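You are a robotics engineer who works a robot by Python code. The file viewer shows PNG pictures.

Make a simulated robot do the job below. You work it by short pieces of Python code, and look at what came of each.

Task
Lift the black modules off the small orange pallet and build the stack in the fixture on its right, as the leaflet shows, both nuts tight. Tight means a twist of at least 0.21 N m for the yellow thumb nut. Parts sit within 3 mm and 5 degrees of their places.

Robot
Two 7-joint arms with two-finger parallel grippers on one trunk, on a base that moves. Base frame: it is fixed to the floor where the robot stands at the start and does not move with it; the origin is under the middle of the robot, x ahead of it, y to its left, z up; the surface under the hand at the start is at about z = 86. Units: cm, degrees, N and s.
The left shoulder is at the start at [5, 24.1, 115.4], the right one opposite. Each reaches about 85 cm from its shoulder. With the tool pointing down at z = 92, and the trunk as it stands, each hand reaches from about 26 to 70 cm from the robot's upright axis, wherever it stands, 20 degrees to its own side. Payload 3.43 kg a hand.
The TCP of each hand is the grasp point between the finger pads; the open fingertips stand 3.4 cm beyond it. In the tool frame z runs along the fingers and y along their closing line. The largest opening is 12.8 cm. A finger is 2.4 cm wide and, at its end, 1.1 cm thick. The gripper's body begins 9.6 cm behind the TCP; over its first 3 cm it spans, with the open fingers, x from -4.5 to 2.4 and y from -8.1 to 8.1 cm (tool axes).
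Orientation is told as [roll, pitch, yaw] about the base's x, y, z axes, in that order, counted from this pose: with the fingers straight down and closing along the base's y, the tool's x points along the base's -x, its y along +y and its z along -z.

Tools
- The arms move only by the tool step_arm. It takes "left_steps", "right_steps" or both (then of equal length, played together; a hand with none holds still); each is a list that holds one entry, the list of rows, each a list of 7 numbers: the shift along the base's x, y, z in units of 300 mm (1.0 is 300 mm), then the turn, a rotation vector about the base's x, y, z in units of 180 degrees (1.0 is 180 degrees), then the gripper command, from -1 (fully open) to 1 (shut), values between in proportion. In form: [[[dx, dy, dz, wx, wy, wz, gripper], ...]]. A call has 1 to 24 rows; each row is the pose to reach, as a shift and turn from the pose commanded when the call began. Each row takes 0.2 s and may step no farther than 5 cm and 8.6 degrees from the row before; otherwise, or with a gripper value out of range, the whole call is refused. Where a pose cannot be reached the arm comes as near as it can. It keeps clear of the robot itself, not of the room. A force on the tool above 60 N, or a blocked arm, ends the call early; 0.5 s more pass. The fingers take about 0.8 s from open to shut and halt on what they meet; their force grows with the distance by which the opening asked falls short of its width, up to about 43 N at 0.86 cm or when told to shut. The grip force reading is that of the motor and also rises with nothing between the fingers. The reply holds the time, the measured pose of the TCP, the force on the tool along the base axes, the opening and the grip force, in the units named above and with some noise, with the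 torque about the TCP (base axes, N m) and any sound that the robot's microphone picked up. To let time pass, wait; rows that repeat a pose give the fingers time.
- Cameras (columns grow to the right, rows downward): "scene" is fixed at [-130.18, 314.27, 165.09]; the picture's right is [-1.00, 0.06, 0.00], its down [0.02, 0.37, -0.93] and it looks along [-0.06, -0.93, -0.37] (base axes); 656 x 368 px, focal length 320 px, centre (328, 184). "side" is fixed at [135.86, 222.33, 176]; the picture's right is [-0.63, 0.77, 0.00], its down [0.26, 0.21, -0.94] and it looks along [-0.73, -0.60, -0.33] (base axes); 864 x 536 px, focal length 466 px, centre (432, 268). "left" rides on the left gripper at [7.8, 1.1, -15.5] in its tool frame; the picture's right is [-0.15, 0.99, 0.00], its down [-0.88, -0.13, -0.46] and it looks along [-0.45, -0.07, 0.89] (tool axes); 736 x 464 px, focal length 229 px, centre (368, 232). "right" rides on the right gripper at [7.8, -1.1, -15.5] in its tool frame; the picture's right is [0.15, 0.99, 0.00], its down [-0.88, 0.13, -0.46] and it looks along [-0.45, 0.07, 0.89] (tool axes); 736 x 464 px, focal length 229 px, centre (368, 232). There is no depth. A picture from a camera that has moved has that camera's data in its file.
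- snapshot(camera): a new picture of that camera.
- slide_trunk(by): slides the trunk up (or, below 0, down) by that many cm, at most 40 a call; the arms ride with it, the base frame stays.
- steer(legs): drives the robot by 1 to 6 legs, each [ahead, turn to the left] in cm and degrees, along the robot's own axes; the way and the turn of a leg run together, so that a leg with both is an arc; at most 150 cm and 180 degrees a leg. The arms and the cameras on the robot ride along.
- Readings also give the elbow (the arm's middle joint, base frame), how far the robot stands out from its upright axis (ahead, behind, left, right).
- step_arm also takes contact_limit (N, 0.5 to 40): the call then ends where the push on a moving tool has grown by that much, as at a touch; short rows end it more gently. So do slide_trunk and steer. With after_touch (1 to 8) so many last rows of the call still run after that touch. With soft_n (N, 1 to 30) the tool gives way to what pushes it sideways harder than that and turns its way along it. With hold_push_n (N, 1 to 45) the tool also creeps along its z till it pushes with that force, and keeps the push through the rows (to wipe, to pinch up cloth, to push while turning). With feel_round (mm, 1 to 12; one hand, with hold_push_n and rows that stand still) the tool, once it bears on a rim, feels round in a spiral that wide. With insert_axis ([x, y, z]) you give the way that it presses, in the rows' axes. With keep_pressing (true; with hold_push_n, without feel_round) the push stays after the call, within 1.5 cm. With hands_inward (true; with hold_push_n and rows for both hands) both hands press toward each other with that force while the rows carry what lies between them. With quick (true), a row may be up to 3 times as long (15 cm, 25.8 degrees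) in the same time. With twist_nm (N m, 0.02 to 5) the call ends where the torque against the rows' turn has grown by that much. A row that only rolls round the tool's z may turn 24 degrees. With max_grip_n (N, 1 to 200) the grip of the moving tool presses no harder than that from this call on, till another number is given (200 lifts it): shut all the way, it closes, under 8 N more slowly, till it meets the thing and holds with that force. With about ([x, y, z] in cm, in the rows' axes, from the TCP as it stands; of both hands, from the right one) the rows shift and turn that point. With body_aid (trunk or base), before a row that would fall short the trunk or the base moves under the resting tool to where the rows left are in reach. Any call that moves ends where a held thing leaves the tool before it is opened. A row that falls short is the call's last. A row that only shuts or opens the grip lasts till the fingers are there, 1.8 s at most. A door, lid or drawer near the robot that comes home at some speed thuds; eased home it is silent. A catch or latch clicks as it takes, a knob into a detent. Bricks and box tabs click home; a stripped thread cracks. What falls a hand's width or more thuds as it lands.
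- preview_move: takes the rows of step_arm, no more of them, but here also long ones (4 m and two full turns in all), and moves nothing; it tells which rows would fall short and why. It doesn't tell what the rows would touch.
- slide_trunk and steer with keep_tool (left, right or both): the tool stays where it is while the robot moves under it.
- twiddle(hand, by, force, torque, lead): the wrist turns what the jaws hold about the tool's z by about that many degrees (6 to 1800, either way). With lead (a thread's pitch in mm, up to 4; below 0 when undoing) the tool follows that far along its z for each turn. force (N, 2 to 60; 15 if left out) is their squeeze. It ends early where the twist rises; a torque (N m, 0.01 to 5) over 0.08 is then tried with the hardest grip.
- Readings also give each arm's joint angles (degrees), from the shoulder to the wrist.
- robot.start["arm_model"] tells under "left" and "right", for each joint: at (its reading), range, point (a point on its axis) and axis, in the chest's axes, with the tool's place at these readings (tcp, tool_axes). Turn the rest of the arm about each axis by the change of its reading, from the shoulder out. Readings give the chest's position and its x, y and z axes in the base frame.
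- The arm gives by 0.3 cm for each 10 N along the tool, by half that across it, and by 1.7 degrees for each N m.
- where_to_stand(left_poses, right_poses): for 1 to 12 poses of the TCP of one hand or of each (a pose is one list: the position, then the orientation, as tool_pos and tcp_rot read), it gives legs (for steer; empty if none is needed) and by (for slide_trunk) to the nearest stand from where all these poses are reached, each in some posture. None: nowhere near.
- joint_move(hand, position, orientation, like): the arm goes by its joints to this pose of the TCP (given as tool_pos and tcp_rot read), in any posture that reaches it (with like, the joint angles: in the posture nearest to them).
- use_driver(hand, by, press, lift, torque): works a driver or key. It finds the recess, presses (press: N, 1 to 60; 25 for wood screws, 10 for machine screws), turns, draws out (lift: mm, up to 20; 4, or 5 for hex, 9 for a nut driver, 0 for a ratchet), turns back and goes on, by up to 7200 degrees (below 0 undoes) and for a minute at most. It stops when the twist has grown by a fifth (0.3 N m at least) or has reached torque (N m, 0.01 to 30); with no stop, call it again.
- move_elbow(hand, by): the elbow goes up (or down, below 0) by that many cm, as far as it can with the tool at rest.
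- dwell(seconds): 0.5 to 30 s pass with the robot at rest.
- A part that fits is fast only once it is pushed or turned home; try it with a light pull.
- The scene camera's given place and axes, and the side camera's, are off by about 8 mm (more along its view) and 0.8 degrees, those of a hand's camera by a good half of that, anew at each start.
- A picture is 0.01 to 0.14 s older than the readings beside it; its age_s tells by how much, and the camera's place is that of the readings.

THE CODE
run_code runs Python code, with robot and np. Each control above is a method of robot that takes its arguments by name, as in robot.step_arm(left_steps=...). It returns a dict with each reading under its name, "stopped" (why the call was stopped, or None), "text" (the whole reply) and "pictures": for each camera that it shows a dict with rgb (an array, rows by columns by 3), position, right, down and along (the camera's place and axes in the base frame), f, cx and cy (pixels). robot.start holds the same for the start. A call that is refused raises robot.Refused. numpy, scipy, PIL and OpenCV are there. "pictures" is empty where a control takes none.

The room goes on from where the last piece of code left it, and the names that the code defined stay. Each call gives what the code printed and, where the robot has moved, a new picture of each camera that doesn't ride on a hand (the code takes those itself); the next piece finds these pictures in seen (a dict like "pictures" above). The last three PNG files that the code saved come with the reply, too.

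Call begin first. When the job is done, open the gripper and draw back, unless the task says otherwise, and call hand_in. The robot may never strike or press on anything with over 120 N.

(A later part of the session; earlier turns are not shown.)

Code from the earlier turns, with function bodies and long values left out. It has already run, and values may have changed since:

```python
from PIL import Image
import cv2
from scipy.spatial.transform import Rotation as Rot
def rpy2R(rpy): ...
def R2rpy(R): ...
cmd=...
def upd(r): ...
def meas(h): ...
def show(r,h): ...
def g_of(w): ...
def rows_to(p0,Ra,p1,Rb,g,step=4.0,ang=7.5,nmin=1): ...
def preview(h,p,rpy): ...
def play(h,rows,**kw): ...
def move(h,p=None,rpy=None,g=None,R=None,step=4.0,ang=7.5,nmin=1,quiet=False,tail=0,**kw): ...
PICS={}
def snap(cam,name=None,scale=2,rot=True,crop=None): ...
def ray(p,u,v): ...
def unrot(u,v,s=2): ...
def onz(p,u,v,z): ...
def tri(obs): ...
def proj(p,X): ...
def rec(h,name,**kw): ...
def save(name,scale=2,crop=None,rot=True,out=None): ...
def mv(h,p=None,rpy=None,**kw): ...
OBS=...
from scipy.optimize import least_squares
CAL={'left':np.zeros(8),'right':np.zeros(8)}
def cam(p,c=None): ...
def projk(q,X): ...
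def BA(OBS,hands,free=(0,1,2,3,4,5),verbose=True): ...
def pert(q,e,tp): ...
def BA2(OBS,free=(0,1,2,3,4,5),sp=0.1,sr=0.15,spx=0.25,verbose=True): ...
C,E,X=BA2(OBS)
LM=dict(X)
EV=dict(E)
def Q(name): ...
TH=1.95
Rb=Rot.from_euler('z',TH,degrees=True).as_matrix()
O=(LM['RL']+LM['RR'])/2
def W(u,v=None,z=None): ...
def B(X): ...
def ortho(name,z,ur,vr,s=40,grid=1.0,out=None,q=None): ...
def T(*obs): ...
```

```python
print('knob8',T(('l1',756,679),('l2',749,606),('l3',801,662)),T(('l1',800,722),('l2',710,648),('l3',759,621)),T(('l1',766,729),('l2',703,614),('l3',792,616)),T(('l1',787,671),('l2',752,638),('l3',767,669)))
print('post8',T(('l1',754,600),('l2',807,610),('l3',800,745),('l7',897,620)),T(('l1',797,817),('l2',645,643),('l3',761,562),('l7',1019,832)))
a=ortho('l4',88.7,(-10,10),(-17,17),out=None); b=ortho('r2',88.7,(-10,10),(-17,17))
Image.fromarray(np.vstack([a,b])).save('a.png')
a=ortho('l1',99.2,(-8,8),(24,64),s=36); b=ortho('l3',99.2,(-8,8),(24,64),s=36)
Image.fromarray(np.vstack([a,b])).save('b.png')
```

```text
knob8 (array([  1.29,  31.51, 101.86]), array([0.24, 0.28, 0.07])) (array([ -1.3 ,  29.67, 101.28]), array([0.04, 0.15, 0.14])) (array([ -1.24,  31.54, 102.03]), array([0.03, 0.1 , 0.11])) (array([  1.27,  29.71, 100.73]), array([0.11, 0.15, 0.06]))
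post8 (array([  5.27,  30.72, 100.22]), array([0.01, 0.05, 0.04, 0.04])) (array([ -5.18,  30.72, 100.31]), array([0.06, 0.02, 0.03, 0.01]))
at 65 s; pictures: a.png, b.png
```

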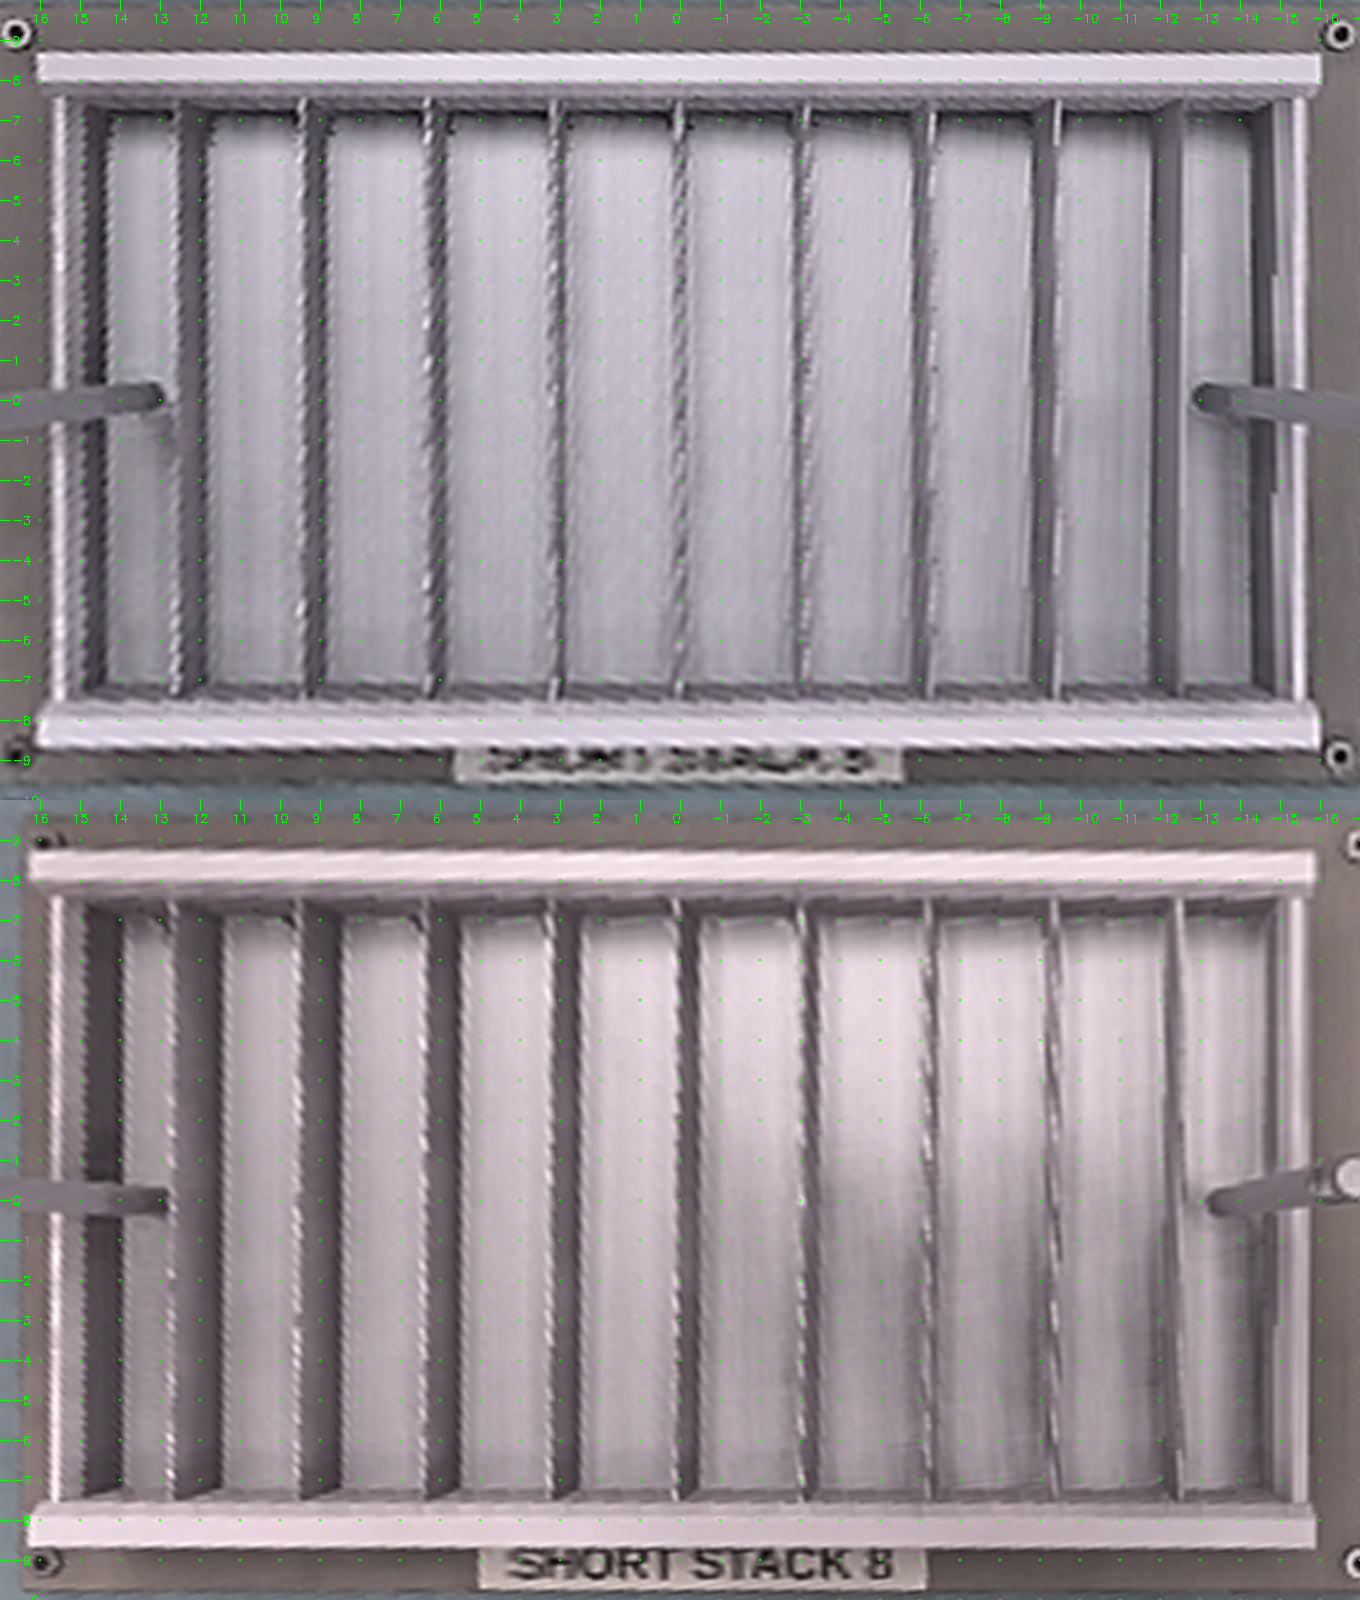

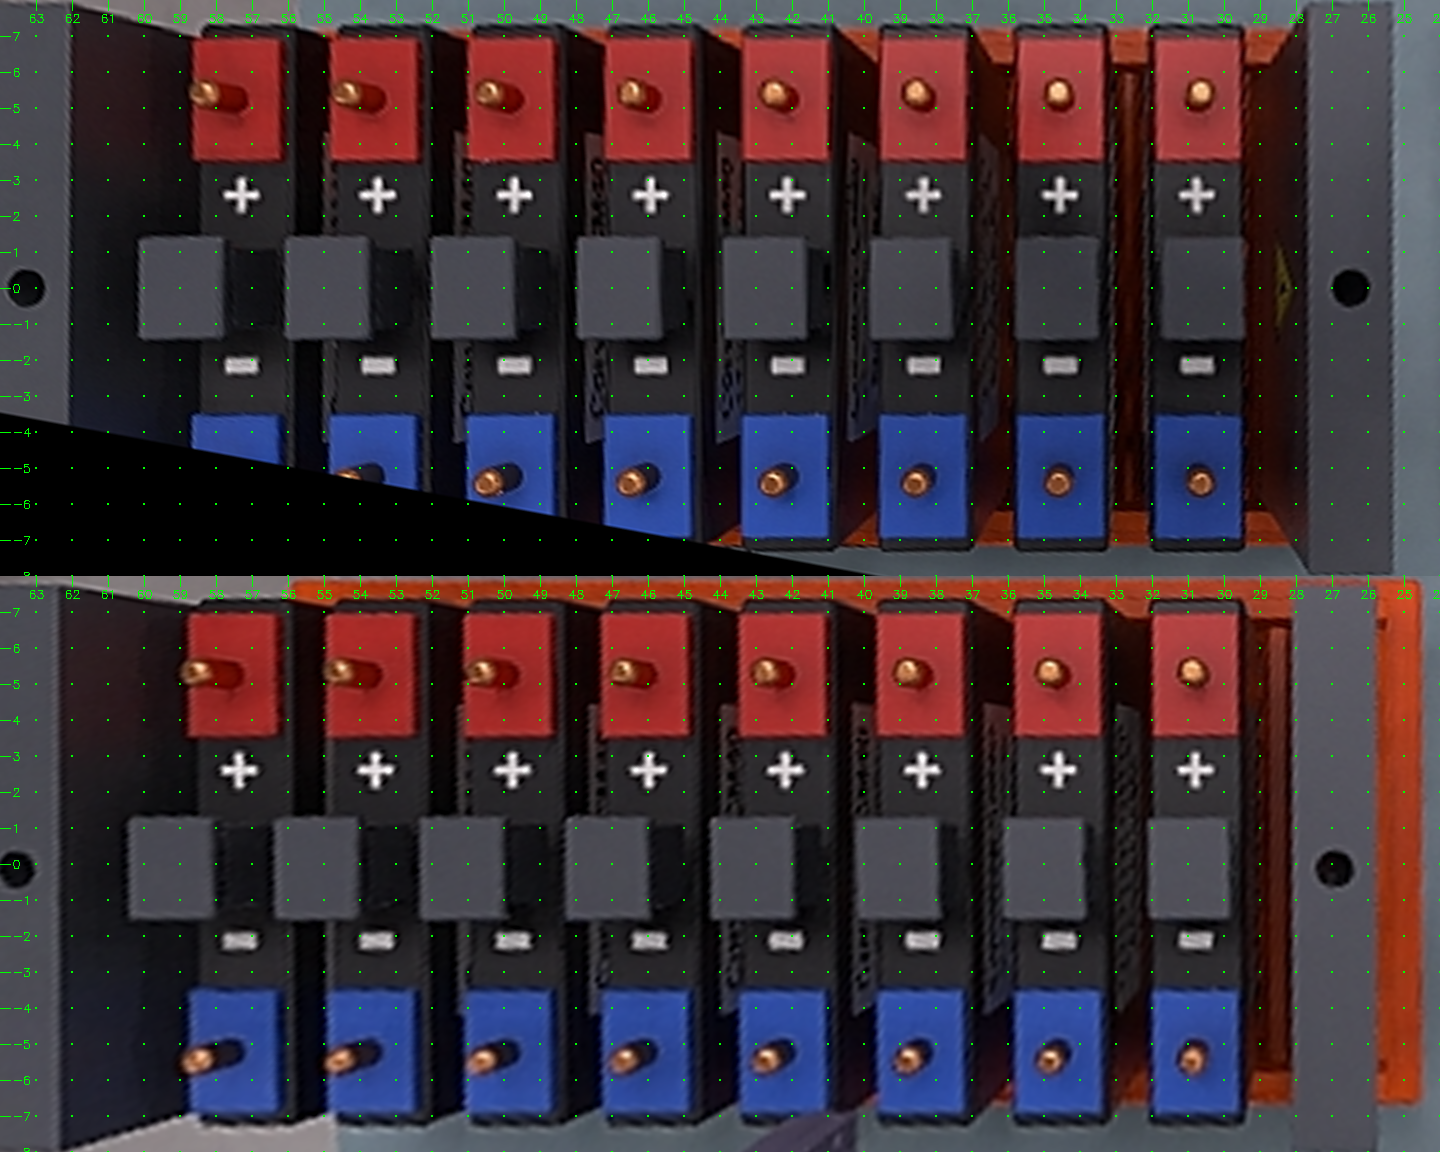

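```python
def patch(q,Xc,half=1.0,s=40,chan=None):
    n=int(2*half*s)+1; a=(np.arange(n)-(n-1)/2)/s
    U,V=np.meshgrid(-a,-a,indexing='ij')
    P=np.array(Xc)+np.stack([U,V,0*U],-1)@Rb.T
    uv=projk(q,P).astype(np.float32)-0.5
    if uv.min()<1 or uv[...,0].max()>734 or uv[...,1].max()>462: return None
    return cv2.remap(q['rgb'].astype(np.float32),uv[...,0],uv[...,1],cv2.INTER_CUBIC)
def disc_t(r1,r2,s=40,sign=-1,blur=0.06):
    n=int(2*r2*s)//2*2+1; a=(np.arange(n)-(n-1)/2)/s; U,V=np.meshgrid(a,a); r=np.hypot(U,V)
    t=(sign*(1/(1+np.exp((r-r1)/(blur*0.6))))).astype(np.float32); m=(r<=r2).astype(np.float32)
    return t,m
def findt(q,Xc,t,m,search=0.5,s=40,fn=None):
    half=search+(t.shape[0]//2)/s
    im=patch(q,Xc,half,s)
    if im is None: return None
    g=im.mean(-1) if fn is None else fn(im)
    cc=cv2.matchTemplate(g.astype(np.float32),t,cv2.TM_CCOEFF_NORMED,mask=m); cc=np.nan_to_num(cc,nan=-1,posinf=-1,neginf=-1)
    i,j=np.unravel_index(cc.argmax(),cc.shape)
    if i in(0,cc.shape[0]-1) or j in (0,cc.shape[1]-1): return None
    di=0.5*(cc[i-1,j]-cc[i+1,j])/(cc[i-1,j]-2*cc[i,j]+cc[i+1,j]); dj=0.5*(cc[i,j-1]-cc[i,j+1])/(cc[i,j-1]-2*cc[i,j]+cc[i,j+1])
    c=(cc.shape[0]-1)/2
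    P=np.array(Xc)+Rb@np.array([-(i+di-c)/s,-(j+dj-c)/s,0])
    k=t.shape[0]; sub=g[i:i+k,j:j+k][m>0]
    return projk(q,P),float(cc[i,j]),P,float(sub.std())
tS=disc_t(0.19,0.36)
for v in ['l4','r2','l2','l5','r4']:
    q=Q(v)
    for n in 'ABCDEFGH':
        f=findt(q,LM[n],*tS)
        if f: print(v,n,(f[2]-LM[n])[:2].round(2),round(f[1],2),round(f[3]),n in OBS[v],end=' | ')
    print()
def Wp(u,v,z): return W(u,v,z)
TIP=3.4
mv('left',W(0,26.95,110),[0,0,TH],g=g_of(2.8))
rec('left','l8')
```

```text
l4 A [ 0.04 -0.02] 0.96 53 True | l4 B [ 0.03 -0.12] 0.96 61 True | l4 E [ 0.03 -0.01] 0.94 57 True | l4 F [ 0.05 -0.03] 0.96 67 True | l4 G [0.04 0.15] 0.93 26 True | l4 H [0.05 0.12] 0.97 73 True | 
r2 C [ 0.02 -0.14] 0.92 40 True | r2 D [ 0.02 -0.2 ] 0.93 38 True | r2 E [-0.04 -0.05] 0.98 69 True | r2 F [ 0.   -0.07] 0.92 50 True | r2 G [-0.01  0.15] 0.96 34 True | r2 H [0.04 0.09] 0.78 41 True | 
l2 G [ 0.04 -0.04] 0.95 55 True | l2 H [ 0.04 -0.05] 0.95 70 True | 
l5 F [ 0.06 -0.08] 0.97 66 True | l5 G [0.12 0.03] 0.91 22 True | l5 H [ 0.03 -0.02] 0.86 43 True | 
r4 A [-0.04  0.01] 0.95 49 True | r4 B [-0.01 -0.12] 0.87 32 True | r4 C [ 0.01 -0.02] 0.96 66 True | r4 D [ 0.02 -0.04] 0.88 27 True | r4 E [-0.05  0.03] 0.96 43 True | r4 F [-0.01  0.02] 0.95 74 True | 
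left pos [47.17, 23.11, 109.96] rot [0.0, -0.1, 2.1] F [0.7, 0.1, -0.4] T [-0.03, -0.04, -0.01] w 2.82 gf 0.0 stopped None
at 67 s; pictures: scene, side, l8.png
```

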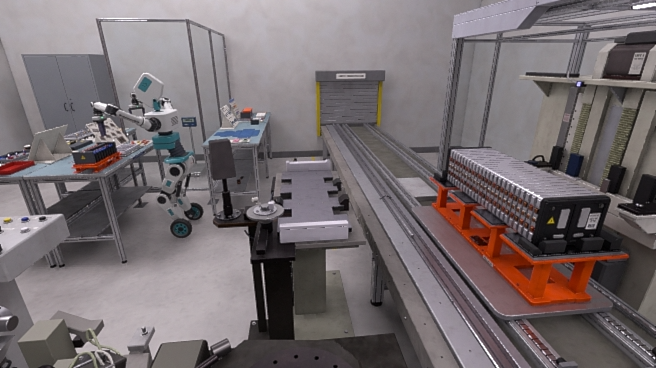

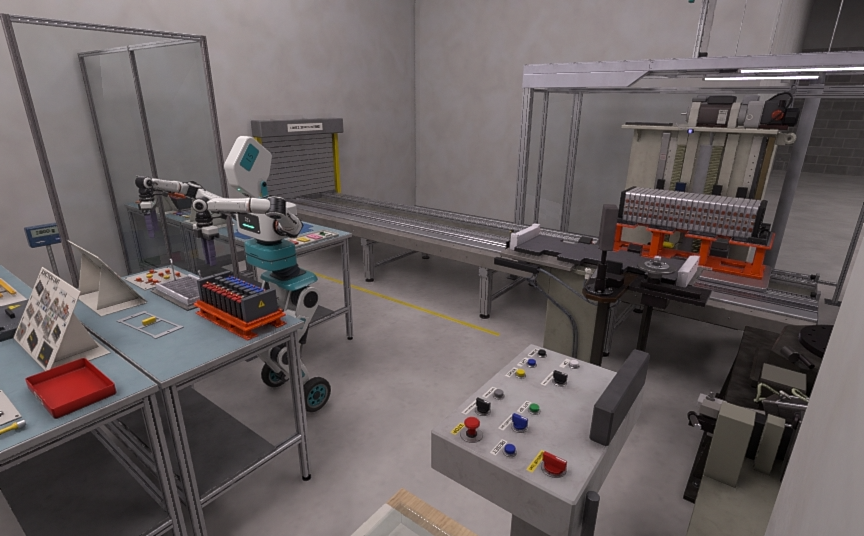

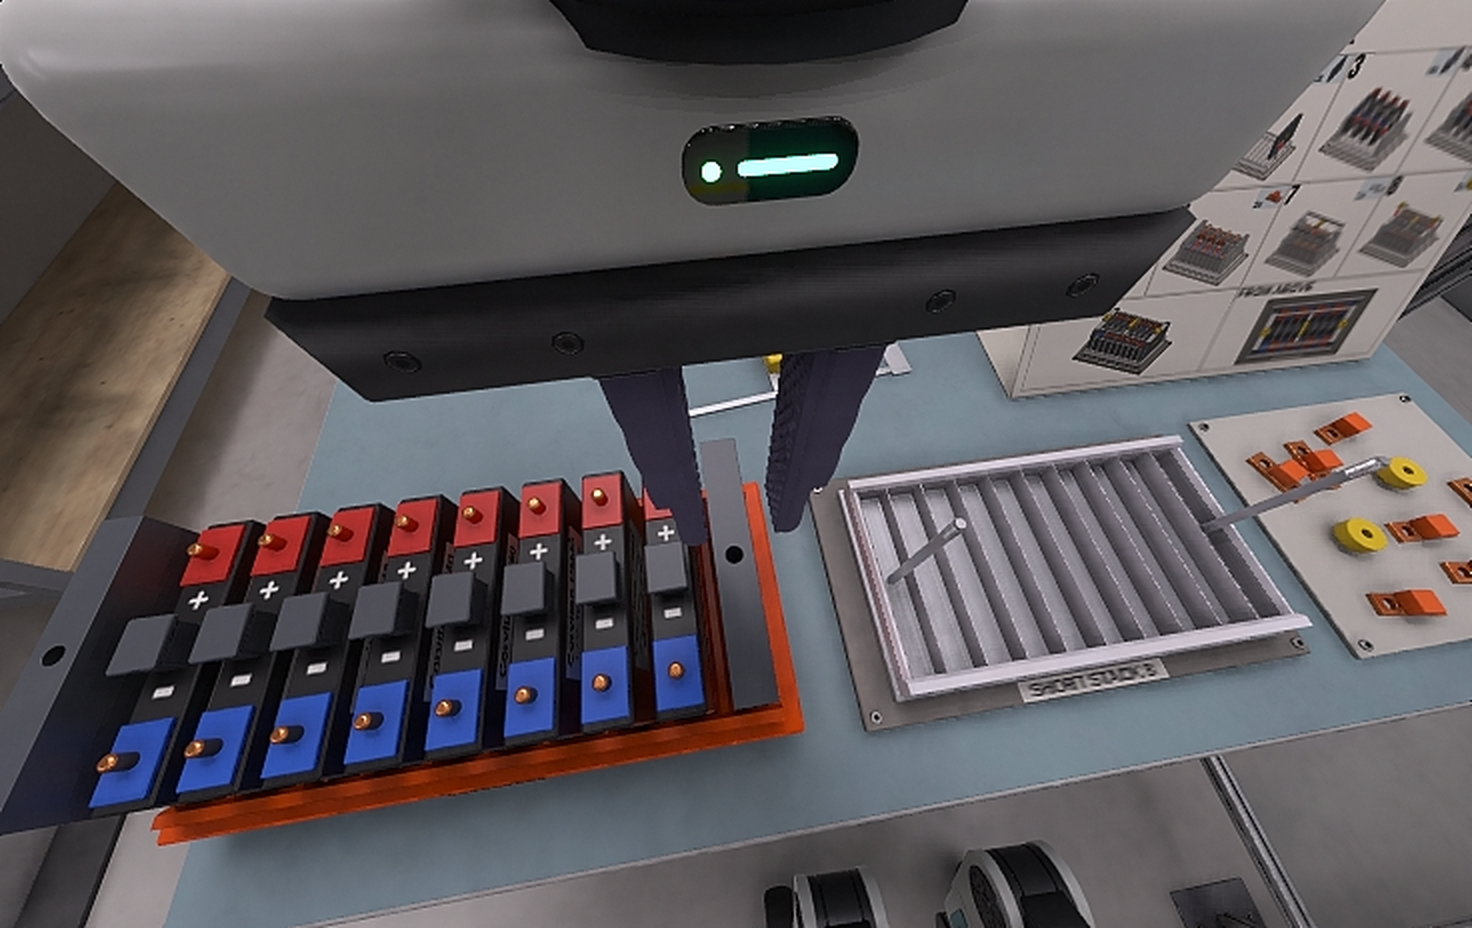

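```python
def rect_t(rects,half,s=40,blur=0.05):
    n=int(half*s)*2+1; a=(np.arange(n)-(n-1)/2)/s; U,V=np.meshgrid(a,a,indexing='ij'); t=np.zeros((n,n),np.float32)
    for hu,hv in rects: t=np.maximum(t,(np.abs(U)<=hu)&(np.abs(V)<=hv))
    return cv2.GaussianBlur(t.astype(np.float32),(0,0),blur*s),np.ones((n,n),np.float32)
tP=rect_t([(0.5,0.1),(0.1,0.5)],0.7); tM=rect_t([(0.2,0.45)],0.62)
tH=disc_t(0.47,0.85); tN=disc_t(0.33,0.8); tF=disc_t(0.47,0.9)
def templ(n):
    if n in('PL','PR','HL','HR'): return tH
    if n in('FL','FR'): return tF
    if n[0]=='P': return tP
    if n[0]=='M': return tM
    if n[0]=='N': return tN
    if n in('RL','RR'): return None
    return tS
def detect(q,names,search=0.5,thr=0.85):
    o={}
    for n in names:
        t=templ(n)
        if t is None: continue
        if (LM[n]-q['position'])@q['along']<3: continue
        f=findt(q,LM[n],*t,search=search)
        if f and f[1]>thr and f[3]>12: o[n]=f[0]
    return o
LM['I']=tri([(Q(v),*unrot(a,b)) for v,a,b in [('l4',977,526),('r2',254,764),('l5',618,421)]])[0]
LM['J']=tri([(Q(v),*unrot(a,b)) for v,a,b in [('l4',1074,741),('r2',373,526),('l5',778,398)]])[0]
OBS0=OBS
for it in range(2):
    OB={}
    for v in list(OBS0)+['l8']:
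        o=detect(Q(v),[n for n in LM if (v=='l8' or n in OBS0[v] or n in 'IJ')])
        OB[v]={n:((736-a)*2,(464-b)*2) for n,(a,b) in o.items()}
        for n in('RL','RR'):
            if v in OBS0 and n in OBS0[v]: OB[v][n]=OBS0[v][n]
    C,E,X=BA2(OB,spx=0.2,verbose=False)
    CAL.update(C); LM.update(X); EV.update(E)
print({v:len(o) for v,o in OB.items()})
for v in E: print(v,E[v].round(2))
for n in LM: print(n,B(LM[n]).round(2),end='; ')
```

```text
rms 0.097 max 1.4
left [ 0.034  0.423 -0.214 -0.497 -0.024  0.335  0.     0.   ] sd [0.047 0.071 0.103 0.064 0.067 0.082]
right [-0.14  -0.127  0.181 -0.126  0.123  0.41   0.     0.   ] sd [0.055 0.076 0.099 0.069 0.074 0.087]
rms 0.097 max 1.39
left [ 0.034  0.422 -0.212 -0.497 -0.024  0.336  0.     0.   ] sd [0.047 0.071 0.103 0.064 0.067 0.082]
right [-0.14  -0.128  0.182 -0.126  0.123  0.409  0.     0.   ] sd [0.055 0.076 0.099 0.069 0.074 0.087]
{'r1': 8, 'r2': 13, 'r3': 10, 'r4': 9, 'r5': 10, 'r6': 7, 'r7': 7, 'l1': 26, 'l2': 16, 'l3': 23, 'l4': 15, 'l5': 7, 'l6': 14, 'l7': 17, 'l8': 25}
r1 [ 0.05  0.01 -0.09  0.04 -0.07  0.  ]
r2 [ 0.16  0.03  0.03 -0.07  0.05 -0.03]
r3 [-0.02 -0.02 -0.03  0.    0.03 -0.02]
r4 [ 0.05 -0.04 -0.04 -0.07 -0.11  0.02]
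r5 [ 0.19  0.09  0.   -0.07  0.02 -0.04]
r6 [-0.12 -0.01  0.08 -0.03  0.04  0.04]
r7 [-0.    0.06  0.05 -0.06  0.07 -0.04]
l1 [-0.06 -0.09  0.1   0.04  0.03 -0.03]
l2 [ 0.01  0.18  0.02  0.05  0.01 -0.04]
l3 [ 0.09  0.04  0.02 -0.   -0.14  0.01]
l4 [-0.22 -0.07 -0.09  0.03  0.02 -0.02]
l5 [-0.13 -0.11 -0.    0.16  0.07  0.09]
l6 [ 0.06  0.    0.01  0.09 -0.03 -0.03]
l7 [-0.05  0.01 -0.08 -0.11  0.07 -0.04]
l8 [-0.02 -0.05  0.01 -0.06  0.   -0.04]
A [-10.63 -23.43  85.88]; B [-10.64 -46.63  85.92]; C [ 10.59 -23.43  85.89]; D [ 10.57 -46.67  85.88]; E [ -9.63 -17.62  86.27]; F [  9.6  -17.62  86.27]; FL [25.38 32.68 85.43]; FR [28.28  5.38 85.45]; G [-9.6  17.64 86.29]; H [ 9.64 17.62 86.25]; M1 [-2.12 57.42 99.13]; M2 [-2.13 53.61 99.11]; M3 [-2.13 49.81 99.12]; M4 [-2.14 46.   99.12]; M5 [-2.14 42.2  99.1 ]; M6 [-2.14 38.39 99.1 ]; M7 [-2.14 34.58 99.09]; M8 [-2.14 30.77 99.09]; N1 [ -2.34 -28.83  87.15]; N2 [  2.61 -37.47  87.17]; P1 [ 2.63 57.4  99.16]; P2 [ 2.63 53.62 99.13]; P3 [ 2.63 49.81 99.12]; P4 [ 2.63 46.   99.12]; P5 [ 2.62 42.2  99.11]; P6 [ 2.62 38.39 99.09]; P7 [ 2.62 34.59 99.1 ]; P8 [ 2.62 30.78 99.09]; PL [  0.05  61.18 101.24]; PR [  0.02  26.94 101.21]; RL [  0.02  13.73 100.66]; RR [ -0.01 -13.7  100.7 ]; I [-8.57 24.41 86.13]; J [ 8.65 24.68 85.73];
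at 67 s; pictures: none, as the robot has not moved
```

```python
for n in 'IJ': LM.pop(n,None)
ACT=set(LM)-{'RL','RR'}
NOMC={'left':np.array([7.8,1.1,-15.5]),'right':np.array([7.8,-1.1,-15.5])}
def loc(h,name='cur',names=None,out=True,quiet=False,sp=0.12,sr=0.08,**kw):
    d=upd(robot.dwell(seconds=0.5))
    p=robot.snapshot(camera=h)['pictures'][h]; p['hand']=h
    p['tool']=(np.array(d[h+'_tool_pos']),np.array(d[h+'_tcp_rot'])); p['w']=d[h+'_grip_width']
    PICS[name]=p; q0=cam(p); tp=p['tool'][0]
    o=detect(q0,sorted(names or ACT),search=0.6)
    e=np.zeros(6); rms=-1
    for it in range(3):
        if not o: break
        ns=list(o); Xs=np.array([LM[n] for n in ns]); uv=np.array([o[n] for n in ns])
        f=lambda e: np.concatenate([(projk(pert(q0,e,tp),Xs)-uv).ravel()/0.15,e/np.array([sp]*3+[sr]*3)])
        e=least_squares(f,np.zeros(6),loss='soft_l1',f_scale=2).x
        rr=np.linalg.norm(projk(pert(q0,e,tp),Xs)-uv,axis=1); rms=np.sqrt(np.mean(rr**2))
        bad=[n for n,r in zip(ns,rr) if r>0.6]
        if not bad: break
        o.pop(ns[int(rr.argmax())])
    EV[name]=e
    pt=tp+e[:3]; Rt=Rot.from_rotvec(np.radians(e[3:])).as_matrix()@rpy2R(p['tool'][1])
    p['true']=(pt,Rt)
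    if not quiet: print('loc',h,'B',B(pt).round(2),'rpy',brpy(Rt).round(2),'e',e.round(2),'n',len(o),''.join(k for k in o if len(k)==1),'rms %.2f'%rms,'w',p['w'],'F',d[h+'_mean force'])
    if out: save(name,**kw)
    return pt,Rt
def brpy(R): return R2rpy(Rb.T@R)
def BR(rpy): return Rb@rpy2R(rpy)
def overlay(name,pts,lines=(),scale=6,crop=None,out='ov',q=None):
    q=q or Q(name); im=Image.fromarray(q['rgb'])
    if crop is None:
        uv=projk(q,np.array(list(pts)+[x for l in lines for x in l])); crop=(int(uv[:,0].min())-30,int(uv[:,1].min())-30,int(uv[:,0].max())+30,int(uv[:,1].max())+30)
    im=im.crop(crop); im=im.resize((im.width*scale,im.height*scale),Image.LANCZOS); a=np.array(im)
    f=lambda X: tuple(np.round(((projk(q,X)-crop[:2])*scale-0.5)*16).astype(int).tolist())
    for X in pts: cv2.circle(a,f(X),32,(0,255,0),-1,cv2.LINE_AA,4)
    for l in lines:
        for X,Y in zip(l[:-1],l[1:]): cv2.line(a,f(X),f(Y),(0,255,0),1,cv2.LINE_AA,4)
    Image.fromarray(a).rotate(180).save(out+'.png'); return crop
def fingerlines(pt,Rt,w):
    L=[]
    for s in(1,-1):
        L.append([pt+Rt@np.array(x) for x in[(1.2,s*w/2,-3),(1.2,s*w/2,3.4),(1.2,s*(w/2+1.1),3.4),(-1.2,s*(w/2+1.1),3.4),(-1.2,s*w/2,3.4),(1.2,s*w/2,3.4)]])
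    return L
pt,Rt=loc('left',out=False)
overlay('cur',[pt],fingerlines(pt,Rt,2.82),scale=8)
```

```text
loc left B [  0.23  26.82 109.98] rpy [-0.06 -0.1   0.11] e [-0.02 -0.05  0.01 -0.06  0.   -0.04] n 25 ACDEG rms 0.05 w 2.82 F [0.23, -0.14, -0.53]
at 68 s; pictures: scene, side, ov.png
```

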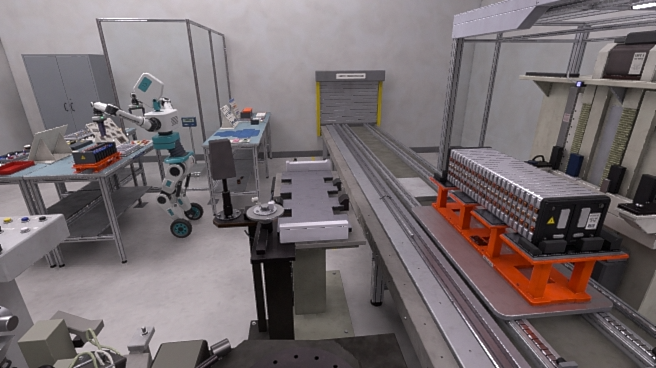

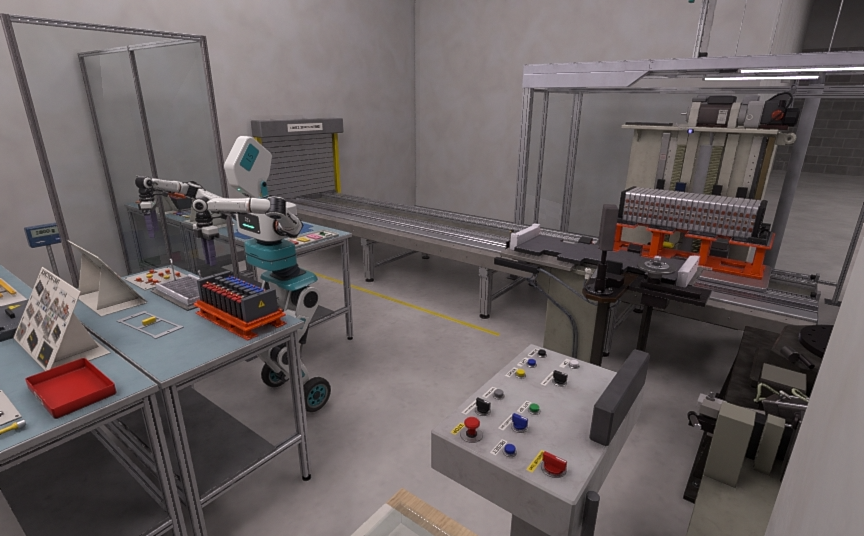

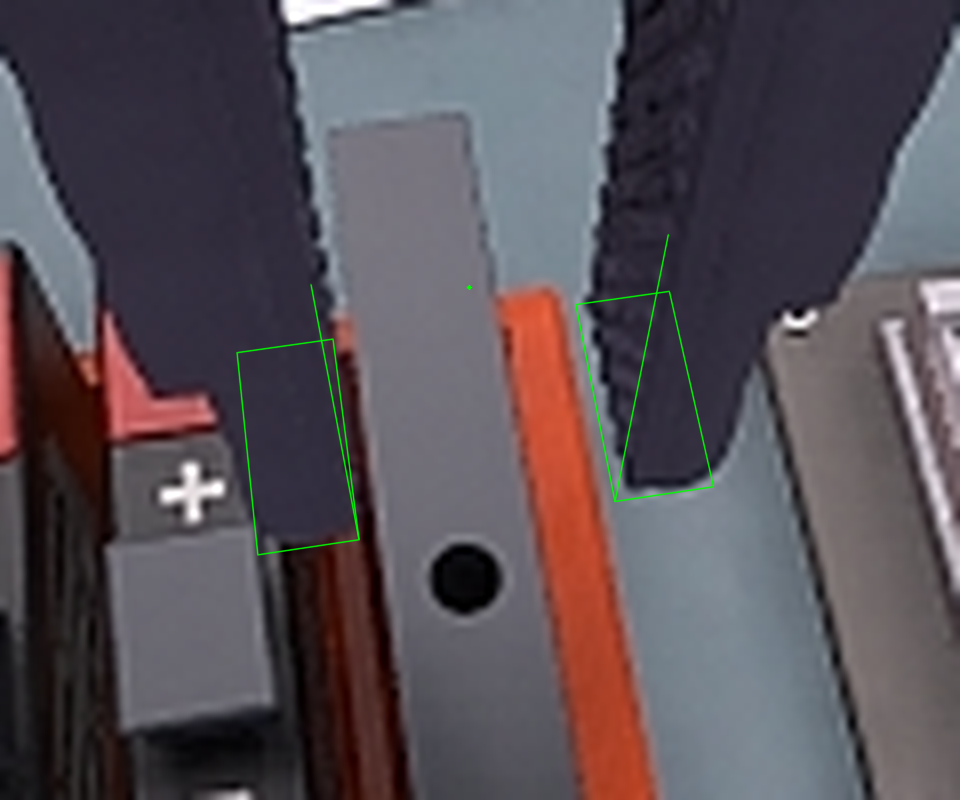

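```python
EST={h:meas(h) for h in('left','right')}
_loc=loc
def loc(h,*a,**k):
    pt,Rt=_loc(h,*a,**k); EST[h]=(pt,Rt); return B(pt)
def rd(r,h): 
    return 'B %s rpy %s F %s T %s w %.2f gf %.1f'%(B(r[h+'_tool_pos']).round(2),brpy(rpy2R(r[h+'_tcp_rot'])).round(1),np.round(np.array(r.get(h+'_mean force',r[h+'_wrist_force']))@Rb,1),r[h+'_ft_torque'],r[h+'_grip_width'],r[h+'_grip_force'])
def go(h,p=None,rpy=None,w=None,step=3.0,ang=7.5,nmin=1,tail=0,quiet=False,rv=None,**kw):
    if w is not None: cmd[h]['g']=g_of(w)
    g=cmd[h]['g']; p0,Ra=EST[h]
    if p is None: p1=p0
    else:
        b0=B(p0); p1=W([b0[i] if p[i] is None else p[i] for i in range(3)])
    R1=Ra if rpy is None else BR(rpy)
    d=p1-p0
    if rv is None: rv=Rot.from_matrix(R1@Ra.T).as_rotvec()
    n=int(max(nmin,np.ceil(np.linalg.norm(d)/step),np.ceil(np.degrees(np.linalg.norm(rv))/ang)))
    done=0
    while done<n:
        k=min(24-tail,n-done)
        rows=[list(d*(i/n)/30)+list(rv*(i/n)/np.pi)+[g] for i in range(1,k+1)]
        if done+k==n: rows+=[rows[-1]]*tail
        r=play(h,rows,**kw); done+=k
        if r['stopped']: break
    extra=[l for l in r['text'].split('\n') if not any(l.startswith(s) for s in('time_s','left_','right_','trunk','robot x','stands','chest'))]
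    if r['stopped'] or any(k in kw for k in('hold_push_n','soft_n')): EST[h]=meas(h)
    else:
        EST[h]=(p1,R1)
        if np.linalg.norm(meas(h)[0]-p1)>0.7: print('!! far from aim',B(p1).round(2)); quiet=False
    if not quiet or r['stopped'] or extra: print(h,rd(r,h),'| stop:',r['stopped'],extra if extra else '')
    return r
def grip(h,w,rows=3,**kw):
    return go(h,w=w,nmin=rows,**kw)
def force(h,t=1.0):
    d=upd(robot.dwell(seconds=t)); print(h,'dwell',rd(d,h)); return np.array(d[h+'_mean force'])@Rb
loc('left',out=False)
go('left',[0.02,26.92,105.5],[0,0,0],w=2.7)
loc('left',out=False)
go('left',[0.02,26.9,103.0],[0,0,0],step=0.5,contact_limit=4)
loc('left',scale=4,crop=(220,70,520,300))
```

```text
loc left B [  0.23  26.82 109.98] rpy [-0.06 -0.1   0.11] e [-0.02 -0.06  0.01 -0.06 -0.   -0.04] n 24 ACEG rms 0.04 w 2.82 F [0.42, 0.21, 0.04]
left B [  0.07  26.79 105.44] rpy [0.1 0.  0.2] F [-0.5 -0.2  0.2] T [-0.07, 0.01, -0.01] w 2.70 gf 0.0 | stop: None ["left joints allow a turn about the tool's z of: [40.0, -310.0]"]
loc left B [ -0.06  26.87 105.44] rpy [0.2  0.03 0.06] e [-0.14  0.07 -0.02  0.1   0.04 -0.09] n 21 ACEG rms 0.07 w 2.7 F [-0.01, -0.13, -0.3]
left B [  0.13  26.93 102.88] rpy [-0.3 -0.1 -0.1] F [-0.9  0.1 -0.2] T [-0.01, -0.02, -0.01] w 2.70 gf 0.0 | stop: None ["left joints allow a turn about the tool's z of: [40.0, -310.0]"]
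loc left B [  0.01  26.88 102.95] rpy [-0.3  -0.01 -0.04] e [-0.11 -0.04  0.05  0.11 -0.01 -0.09] n 17 CEG rms 0.07 w 2.7 F [0.02, -0.21, -0.41]
at 72 s; pictures: scene, side, cur.png
```

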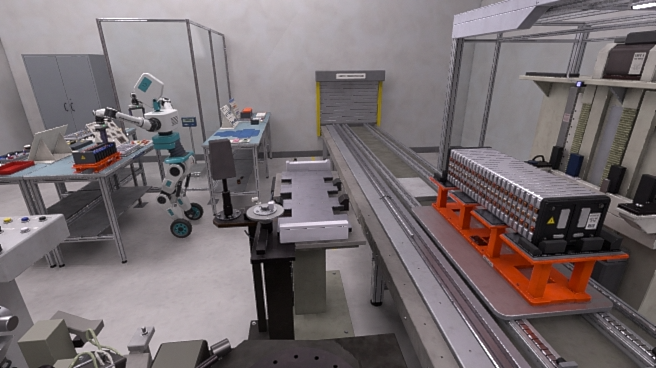

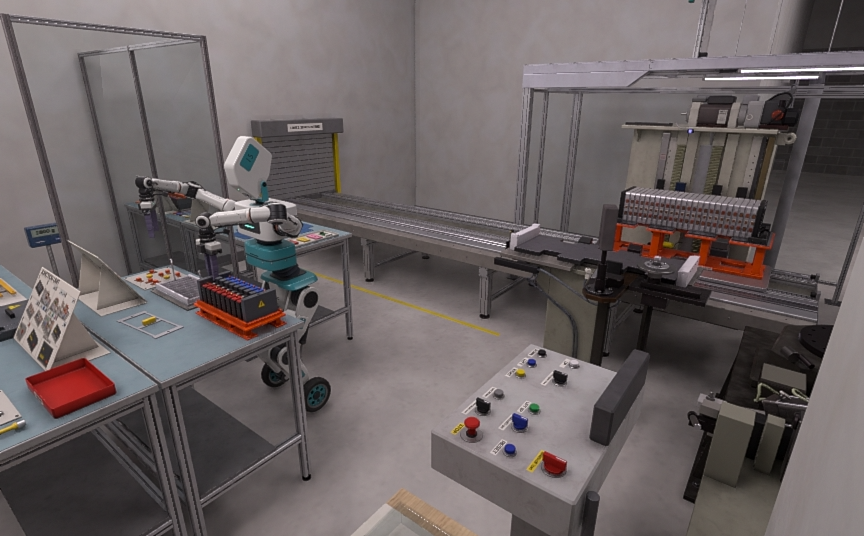

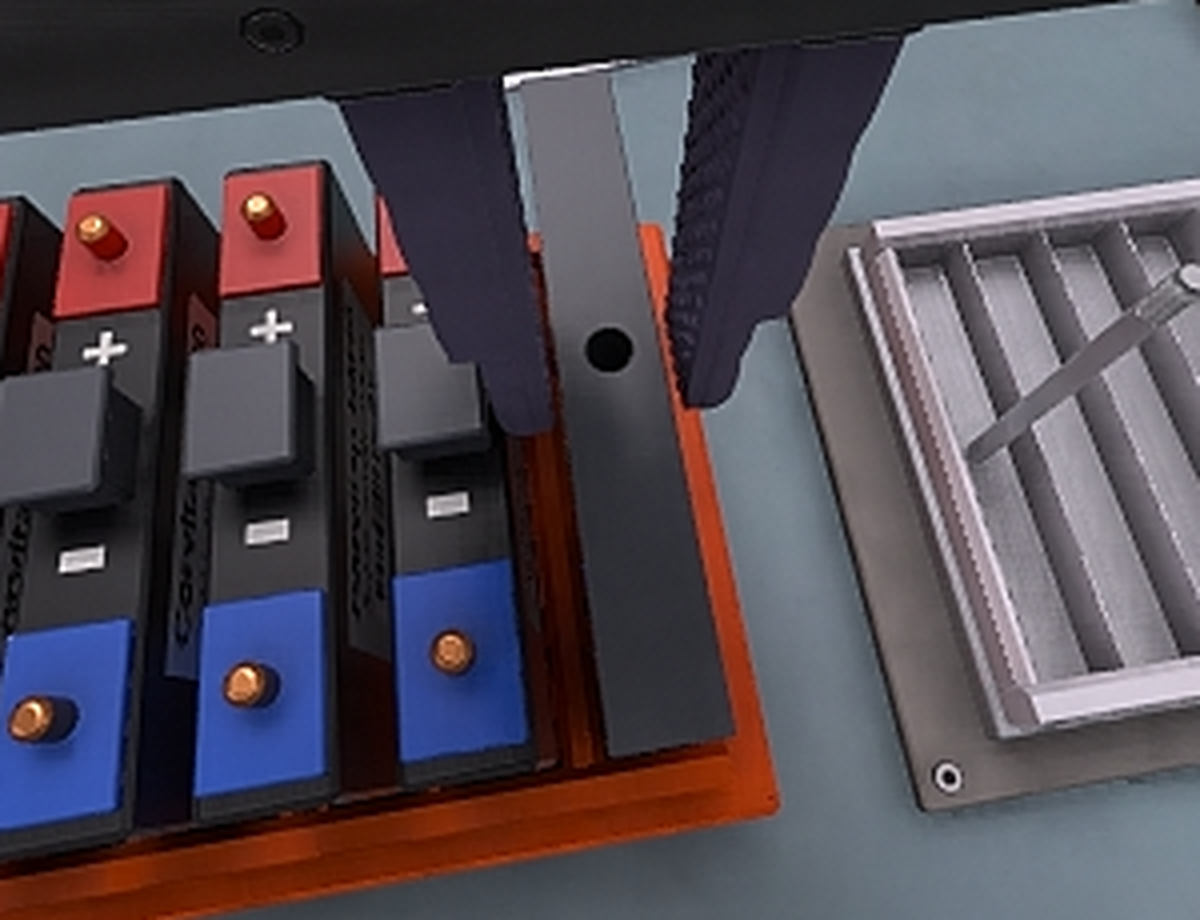

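```python
def go(h,p=None,rpy=None,w=None,step=3.0,ang=7.5,nmin=1,tail=0,quiet=False,rv=None,**kw):
    if w is not None: cmd[h]['g']=g_of(w)
    g=cmd[h]['g']; p0,Ra=EST[h]
    if p is None: p1=p0
    else:
        b0=B(p0); p1=W([b0[i] if p[i] is None else p[i] for i in range(3)])
    R1=Ra if rpy is None else BR(rpy)
    d=p1-p0
    if rv is None: rv=Rot.from_matrix(R1@Ra.T).as_rotvec()
    n=int(max(nmin,np.ceil(np.linalg.norm(d)/step),np.ceil(np.degrees(np.linalg.norm(rv))/ang)))
    done=0
    while done<n:
        k=min(24-tail,n-done)
        rows=[list(d*(i/n)/30)+list(rv*(i/n)/np.pi)+[g] for i in range(1,k+1)]
        if done+k==n: rows+=[rows[-1]]*tail
        r=play(h,rows,**kw); done+=k
        if r['stopped']: break
    extra=[l for l in r['text'].split('\n') if not any(l.startswith(s) for s in('time_s','left_','right_','trunk','robot x','stands','chest','left joints allow','right joints allow'))]
    if r['stopped'] or any(k in kw for k in('hold_push_n','soft_n')): EST[h]=meas(h)
    else:
        EST[h]=(p1,R1)
        if np.linalg.norm(meas(h)[0]-p1)>0.7: print('!! far from aim',B(p1).round(2)); quiet=False
    if not quiet or r['stopped'] or extra: print(h,rd(r,h),'| stop:',r['stopped'],extra if extra else '')
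    return r
go('left',[0.02,26.92,103.0],[0,0,0])
grip('left',0,max_grip_n=200)
force('left')
ACT.discard('PR')
loc('left','g0',out=False)
go('left',[None,None,104.0],step=0.25,contact_limit=15)
force('left')
go('left',[None,None,107.0],step=0.5,contact_limit=15)
loc('left','g1',scale=4,crop=(220,70,520,300))
```

```text
left B [  0.13  26.95 103.21] rpy [-0.  -0.1  0.2] F [0.6 0.3 1. ] T [0.0, -0.01, 0.02] w 2.70 gf 0.0 | stop: None 
left B [  0.13  26.95 103.19] rpy [ 0.1 -0.1  0.1] F [-0.2 -0.3  0.2] T [0.02, 0.0, 0.0] w 2.14 gf 43.6 | stop: None 
left dwell B [  0.13  26.95 103.19] rpy [ 0.1 -0.1  0.1] F [-0.1 -0.3 -0.1] T [0.07, -0.01, -0.01] w 2.14 gf 43.1
loc left B [  0.04  26.98 103.23] rpy [ 0.09 -0.16  0.17] e [-0.09  0.03  0.04 -0.01 -0.06  0.02] n 16 CEG rms 0.07 w 2.14 F [0.33, 0.15, -0.06]
left B [  0.18  27.11 103.97] rpy [-0.  -0.1  0.2] F [ 0.8  0.9 -4.4] T [0.02, -0.04, 0.02] w 2.14 gf 42.5 | stop: None 
left dwell B [  0.18  27.1  103.94] rpy [-0.  -0.1  0.2] F [ 0.1  0.2 -4. ] T [-0.01, -0.01, 0.02] w 2.14 gf 42.9
left B [  0.24  27.06 106.83] rpy [0.  0.  0.1] F [-0.6  0.4 -3.1] T [-0.01, -0.03, 0.01] w 2.14 gf 42.9 | stop: None 
loc left B [  0.29  27.09 106.71] rpy [ 0.03 -0.12  0.12] e [ 0.02  0.02 -0.1   0.03 -0.02 -0.03] n 22 ACDEG rms 0.05 w 2.14 F [0.04, -0.04, -3.88]
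at 79 s; pictures: scene, side, g1.png
```

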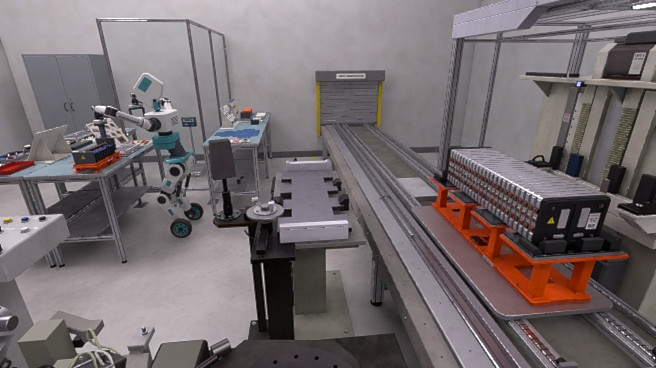

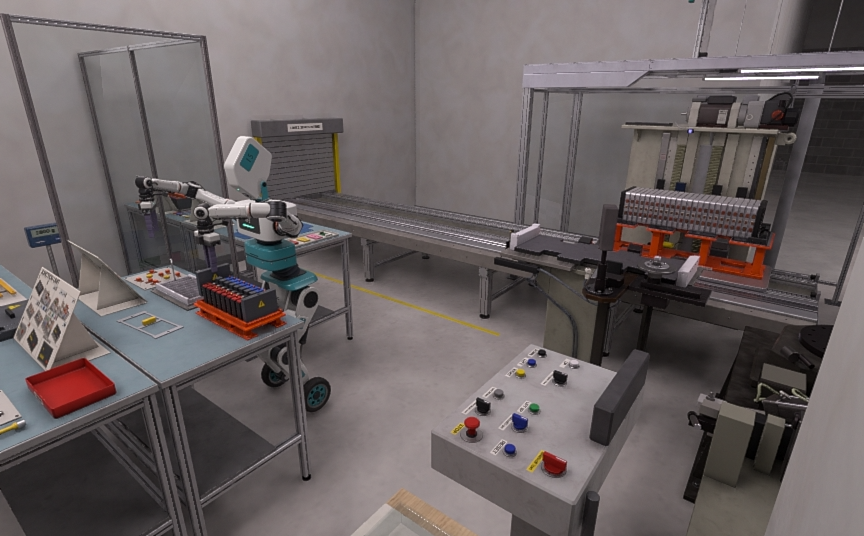

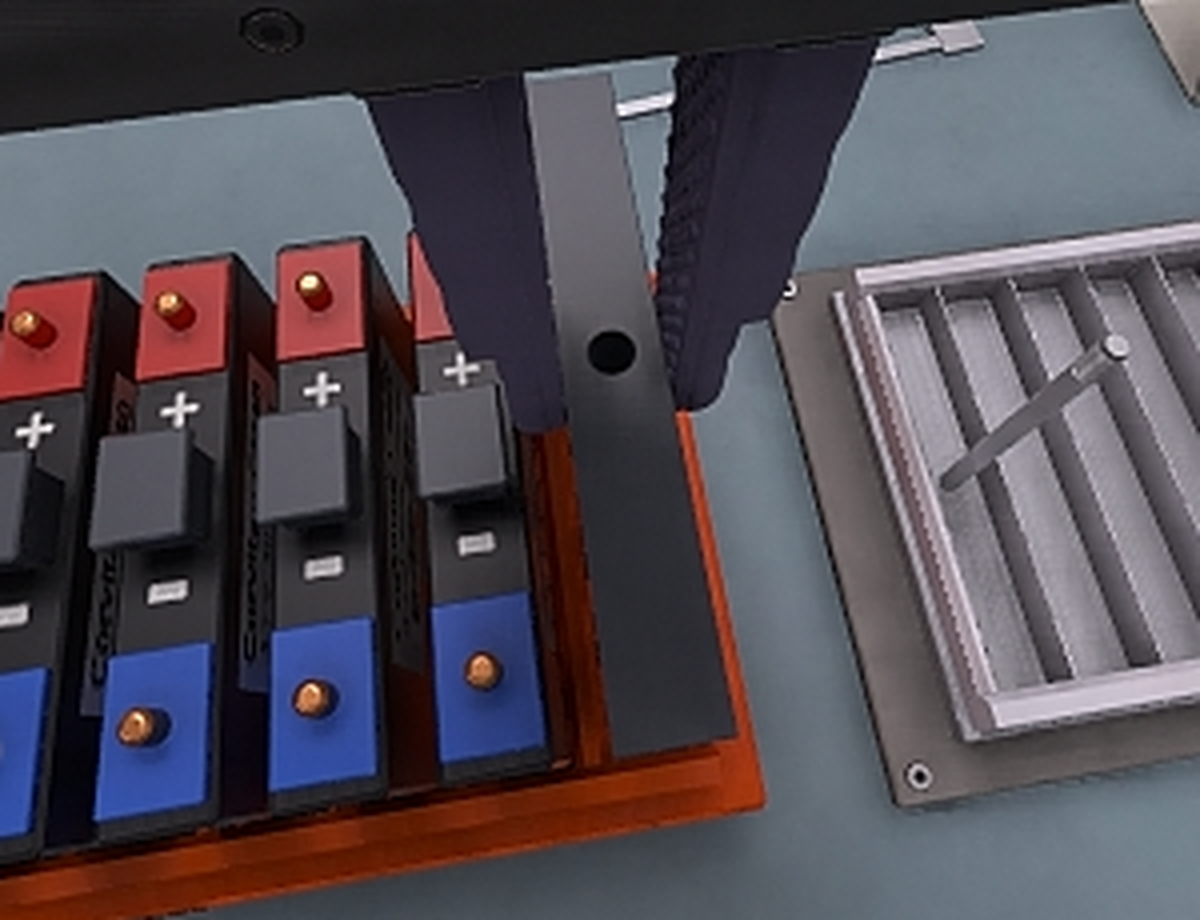

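```python
def inhand(name,tl,t,search=0.5):
    pt,Rt=PICS[name]['true']; q=Q(name); Xc=pt+Rt@np.array(tl)
    f=findt(q,Xc,*t,search=search)
    return (Rt.T@(f[2]-pt)).round(3),round(f[1],2)
print(inhand('g0',[0,0,2.02],tH),inhand('g1',[0,0,2.02],tH))
go('left',[0,26.9,118],[0,0,0])
go('left',[0,13.72,118],[0,0,0])
loc('left','g2',scale=2)
print(inhand('g2',[0,0,2.02],tH))
preview('right',W(-6,-6,108),[45,-15,0])
```

```text
(array([ 0.026, -0.02 ,  2.02 ]), 0.93) (array([ 0.119, -0.144,  2.02 ]), 0.92)
left B [ -0.04  26.93 118.42] rpy [ 0.1  0.2 -0.4] F [ 0.5  0.4 -3.9] T [0.01, -0.02, -0.02] w 2.14 gf 43.0 | stop: None 
left B [ -0.22  13.39 118.09] rpy [ 0.1  0.2 -0.3] F [ 0.3  0.6 -4.5] T [-0.04, 0.0, -0.01] w 2.14 gf 43.0 | stop: None 
loc left B [ -0.3   13.51 118.02] rpy [ 0.03  0.23 -0.39] e [-0.12  0.07 -0.02  0.03  0.03 -0.04] n 23 ABEG rms 0.08 w 2.14 F [-0.15, 0.03, -3.98]
(array([-0.032, -0.125,  2.02 ]), 0.93)
every row is in reach
at 83 s; pictures: scene, side, g2.png
```

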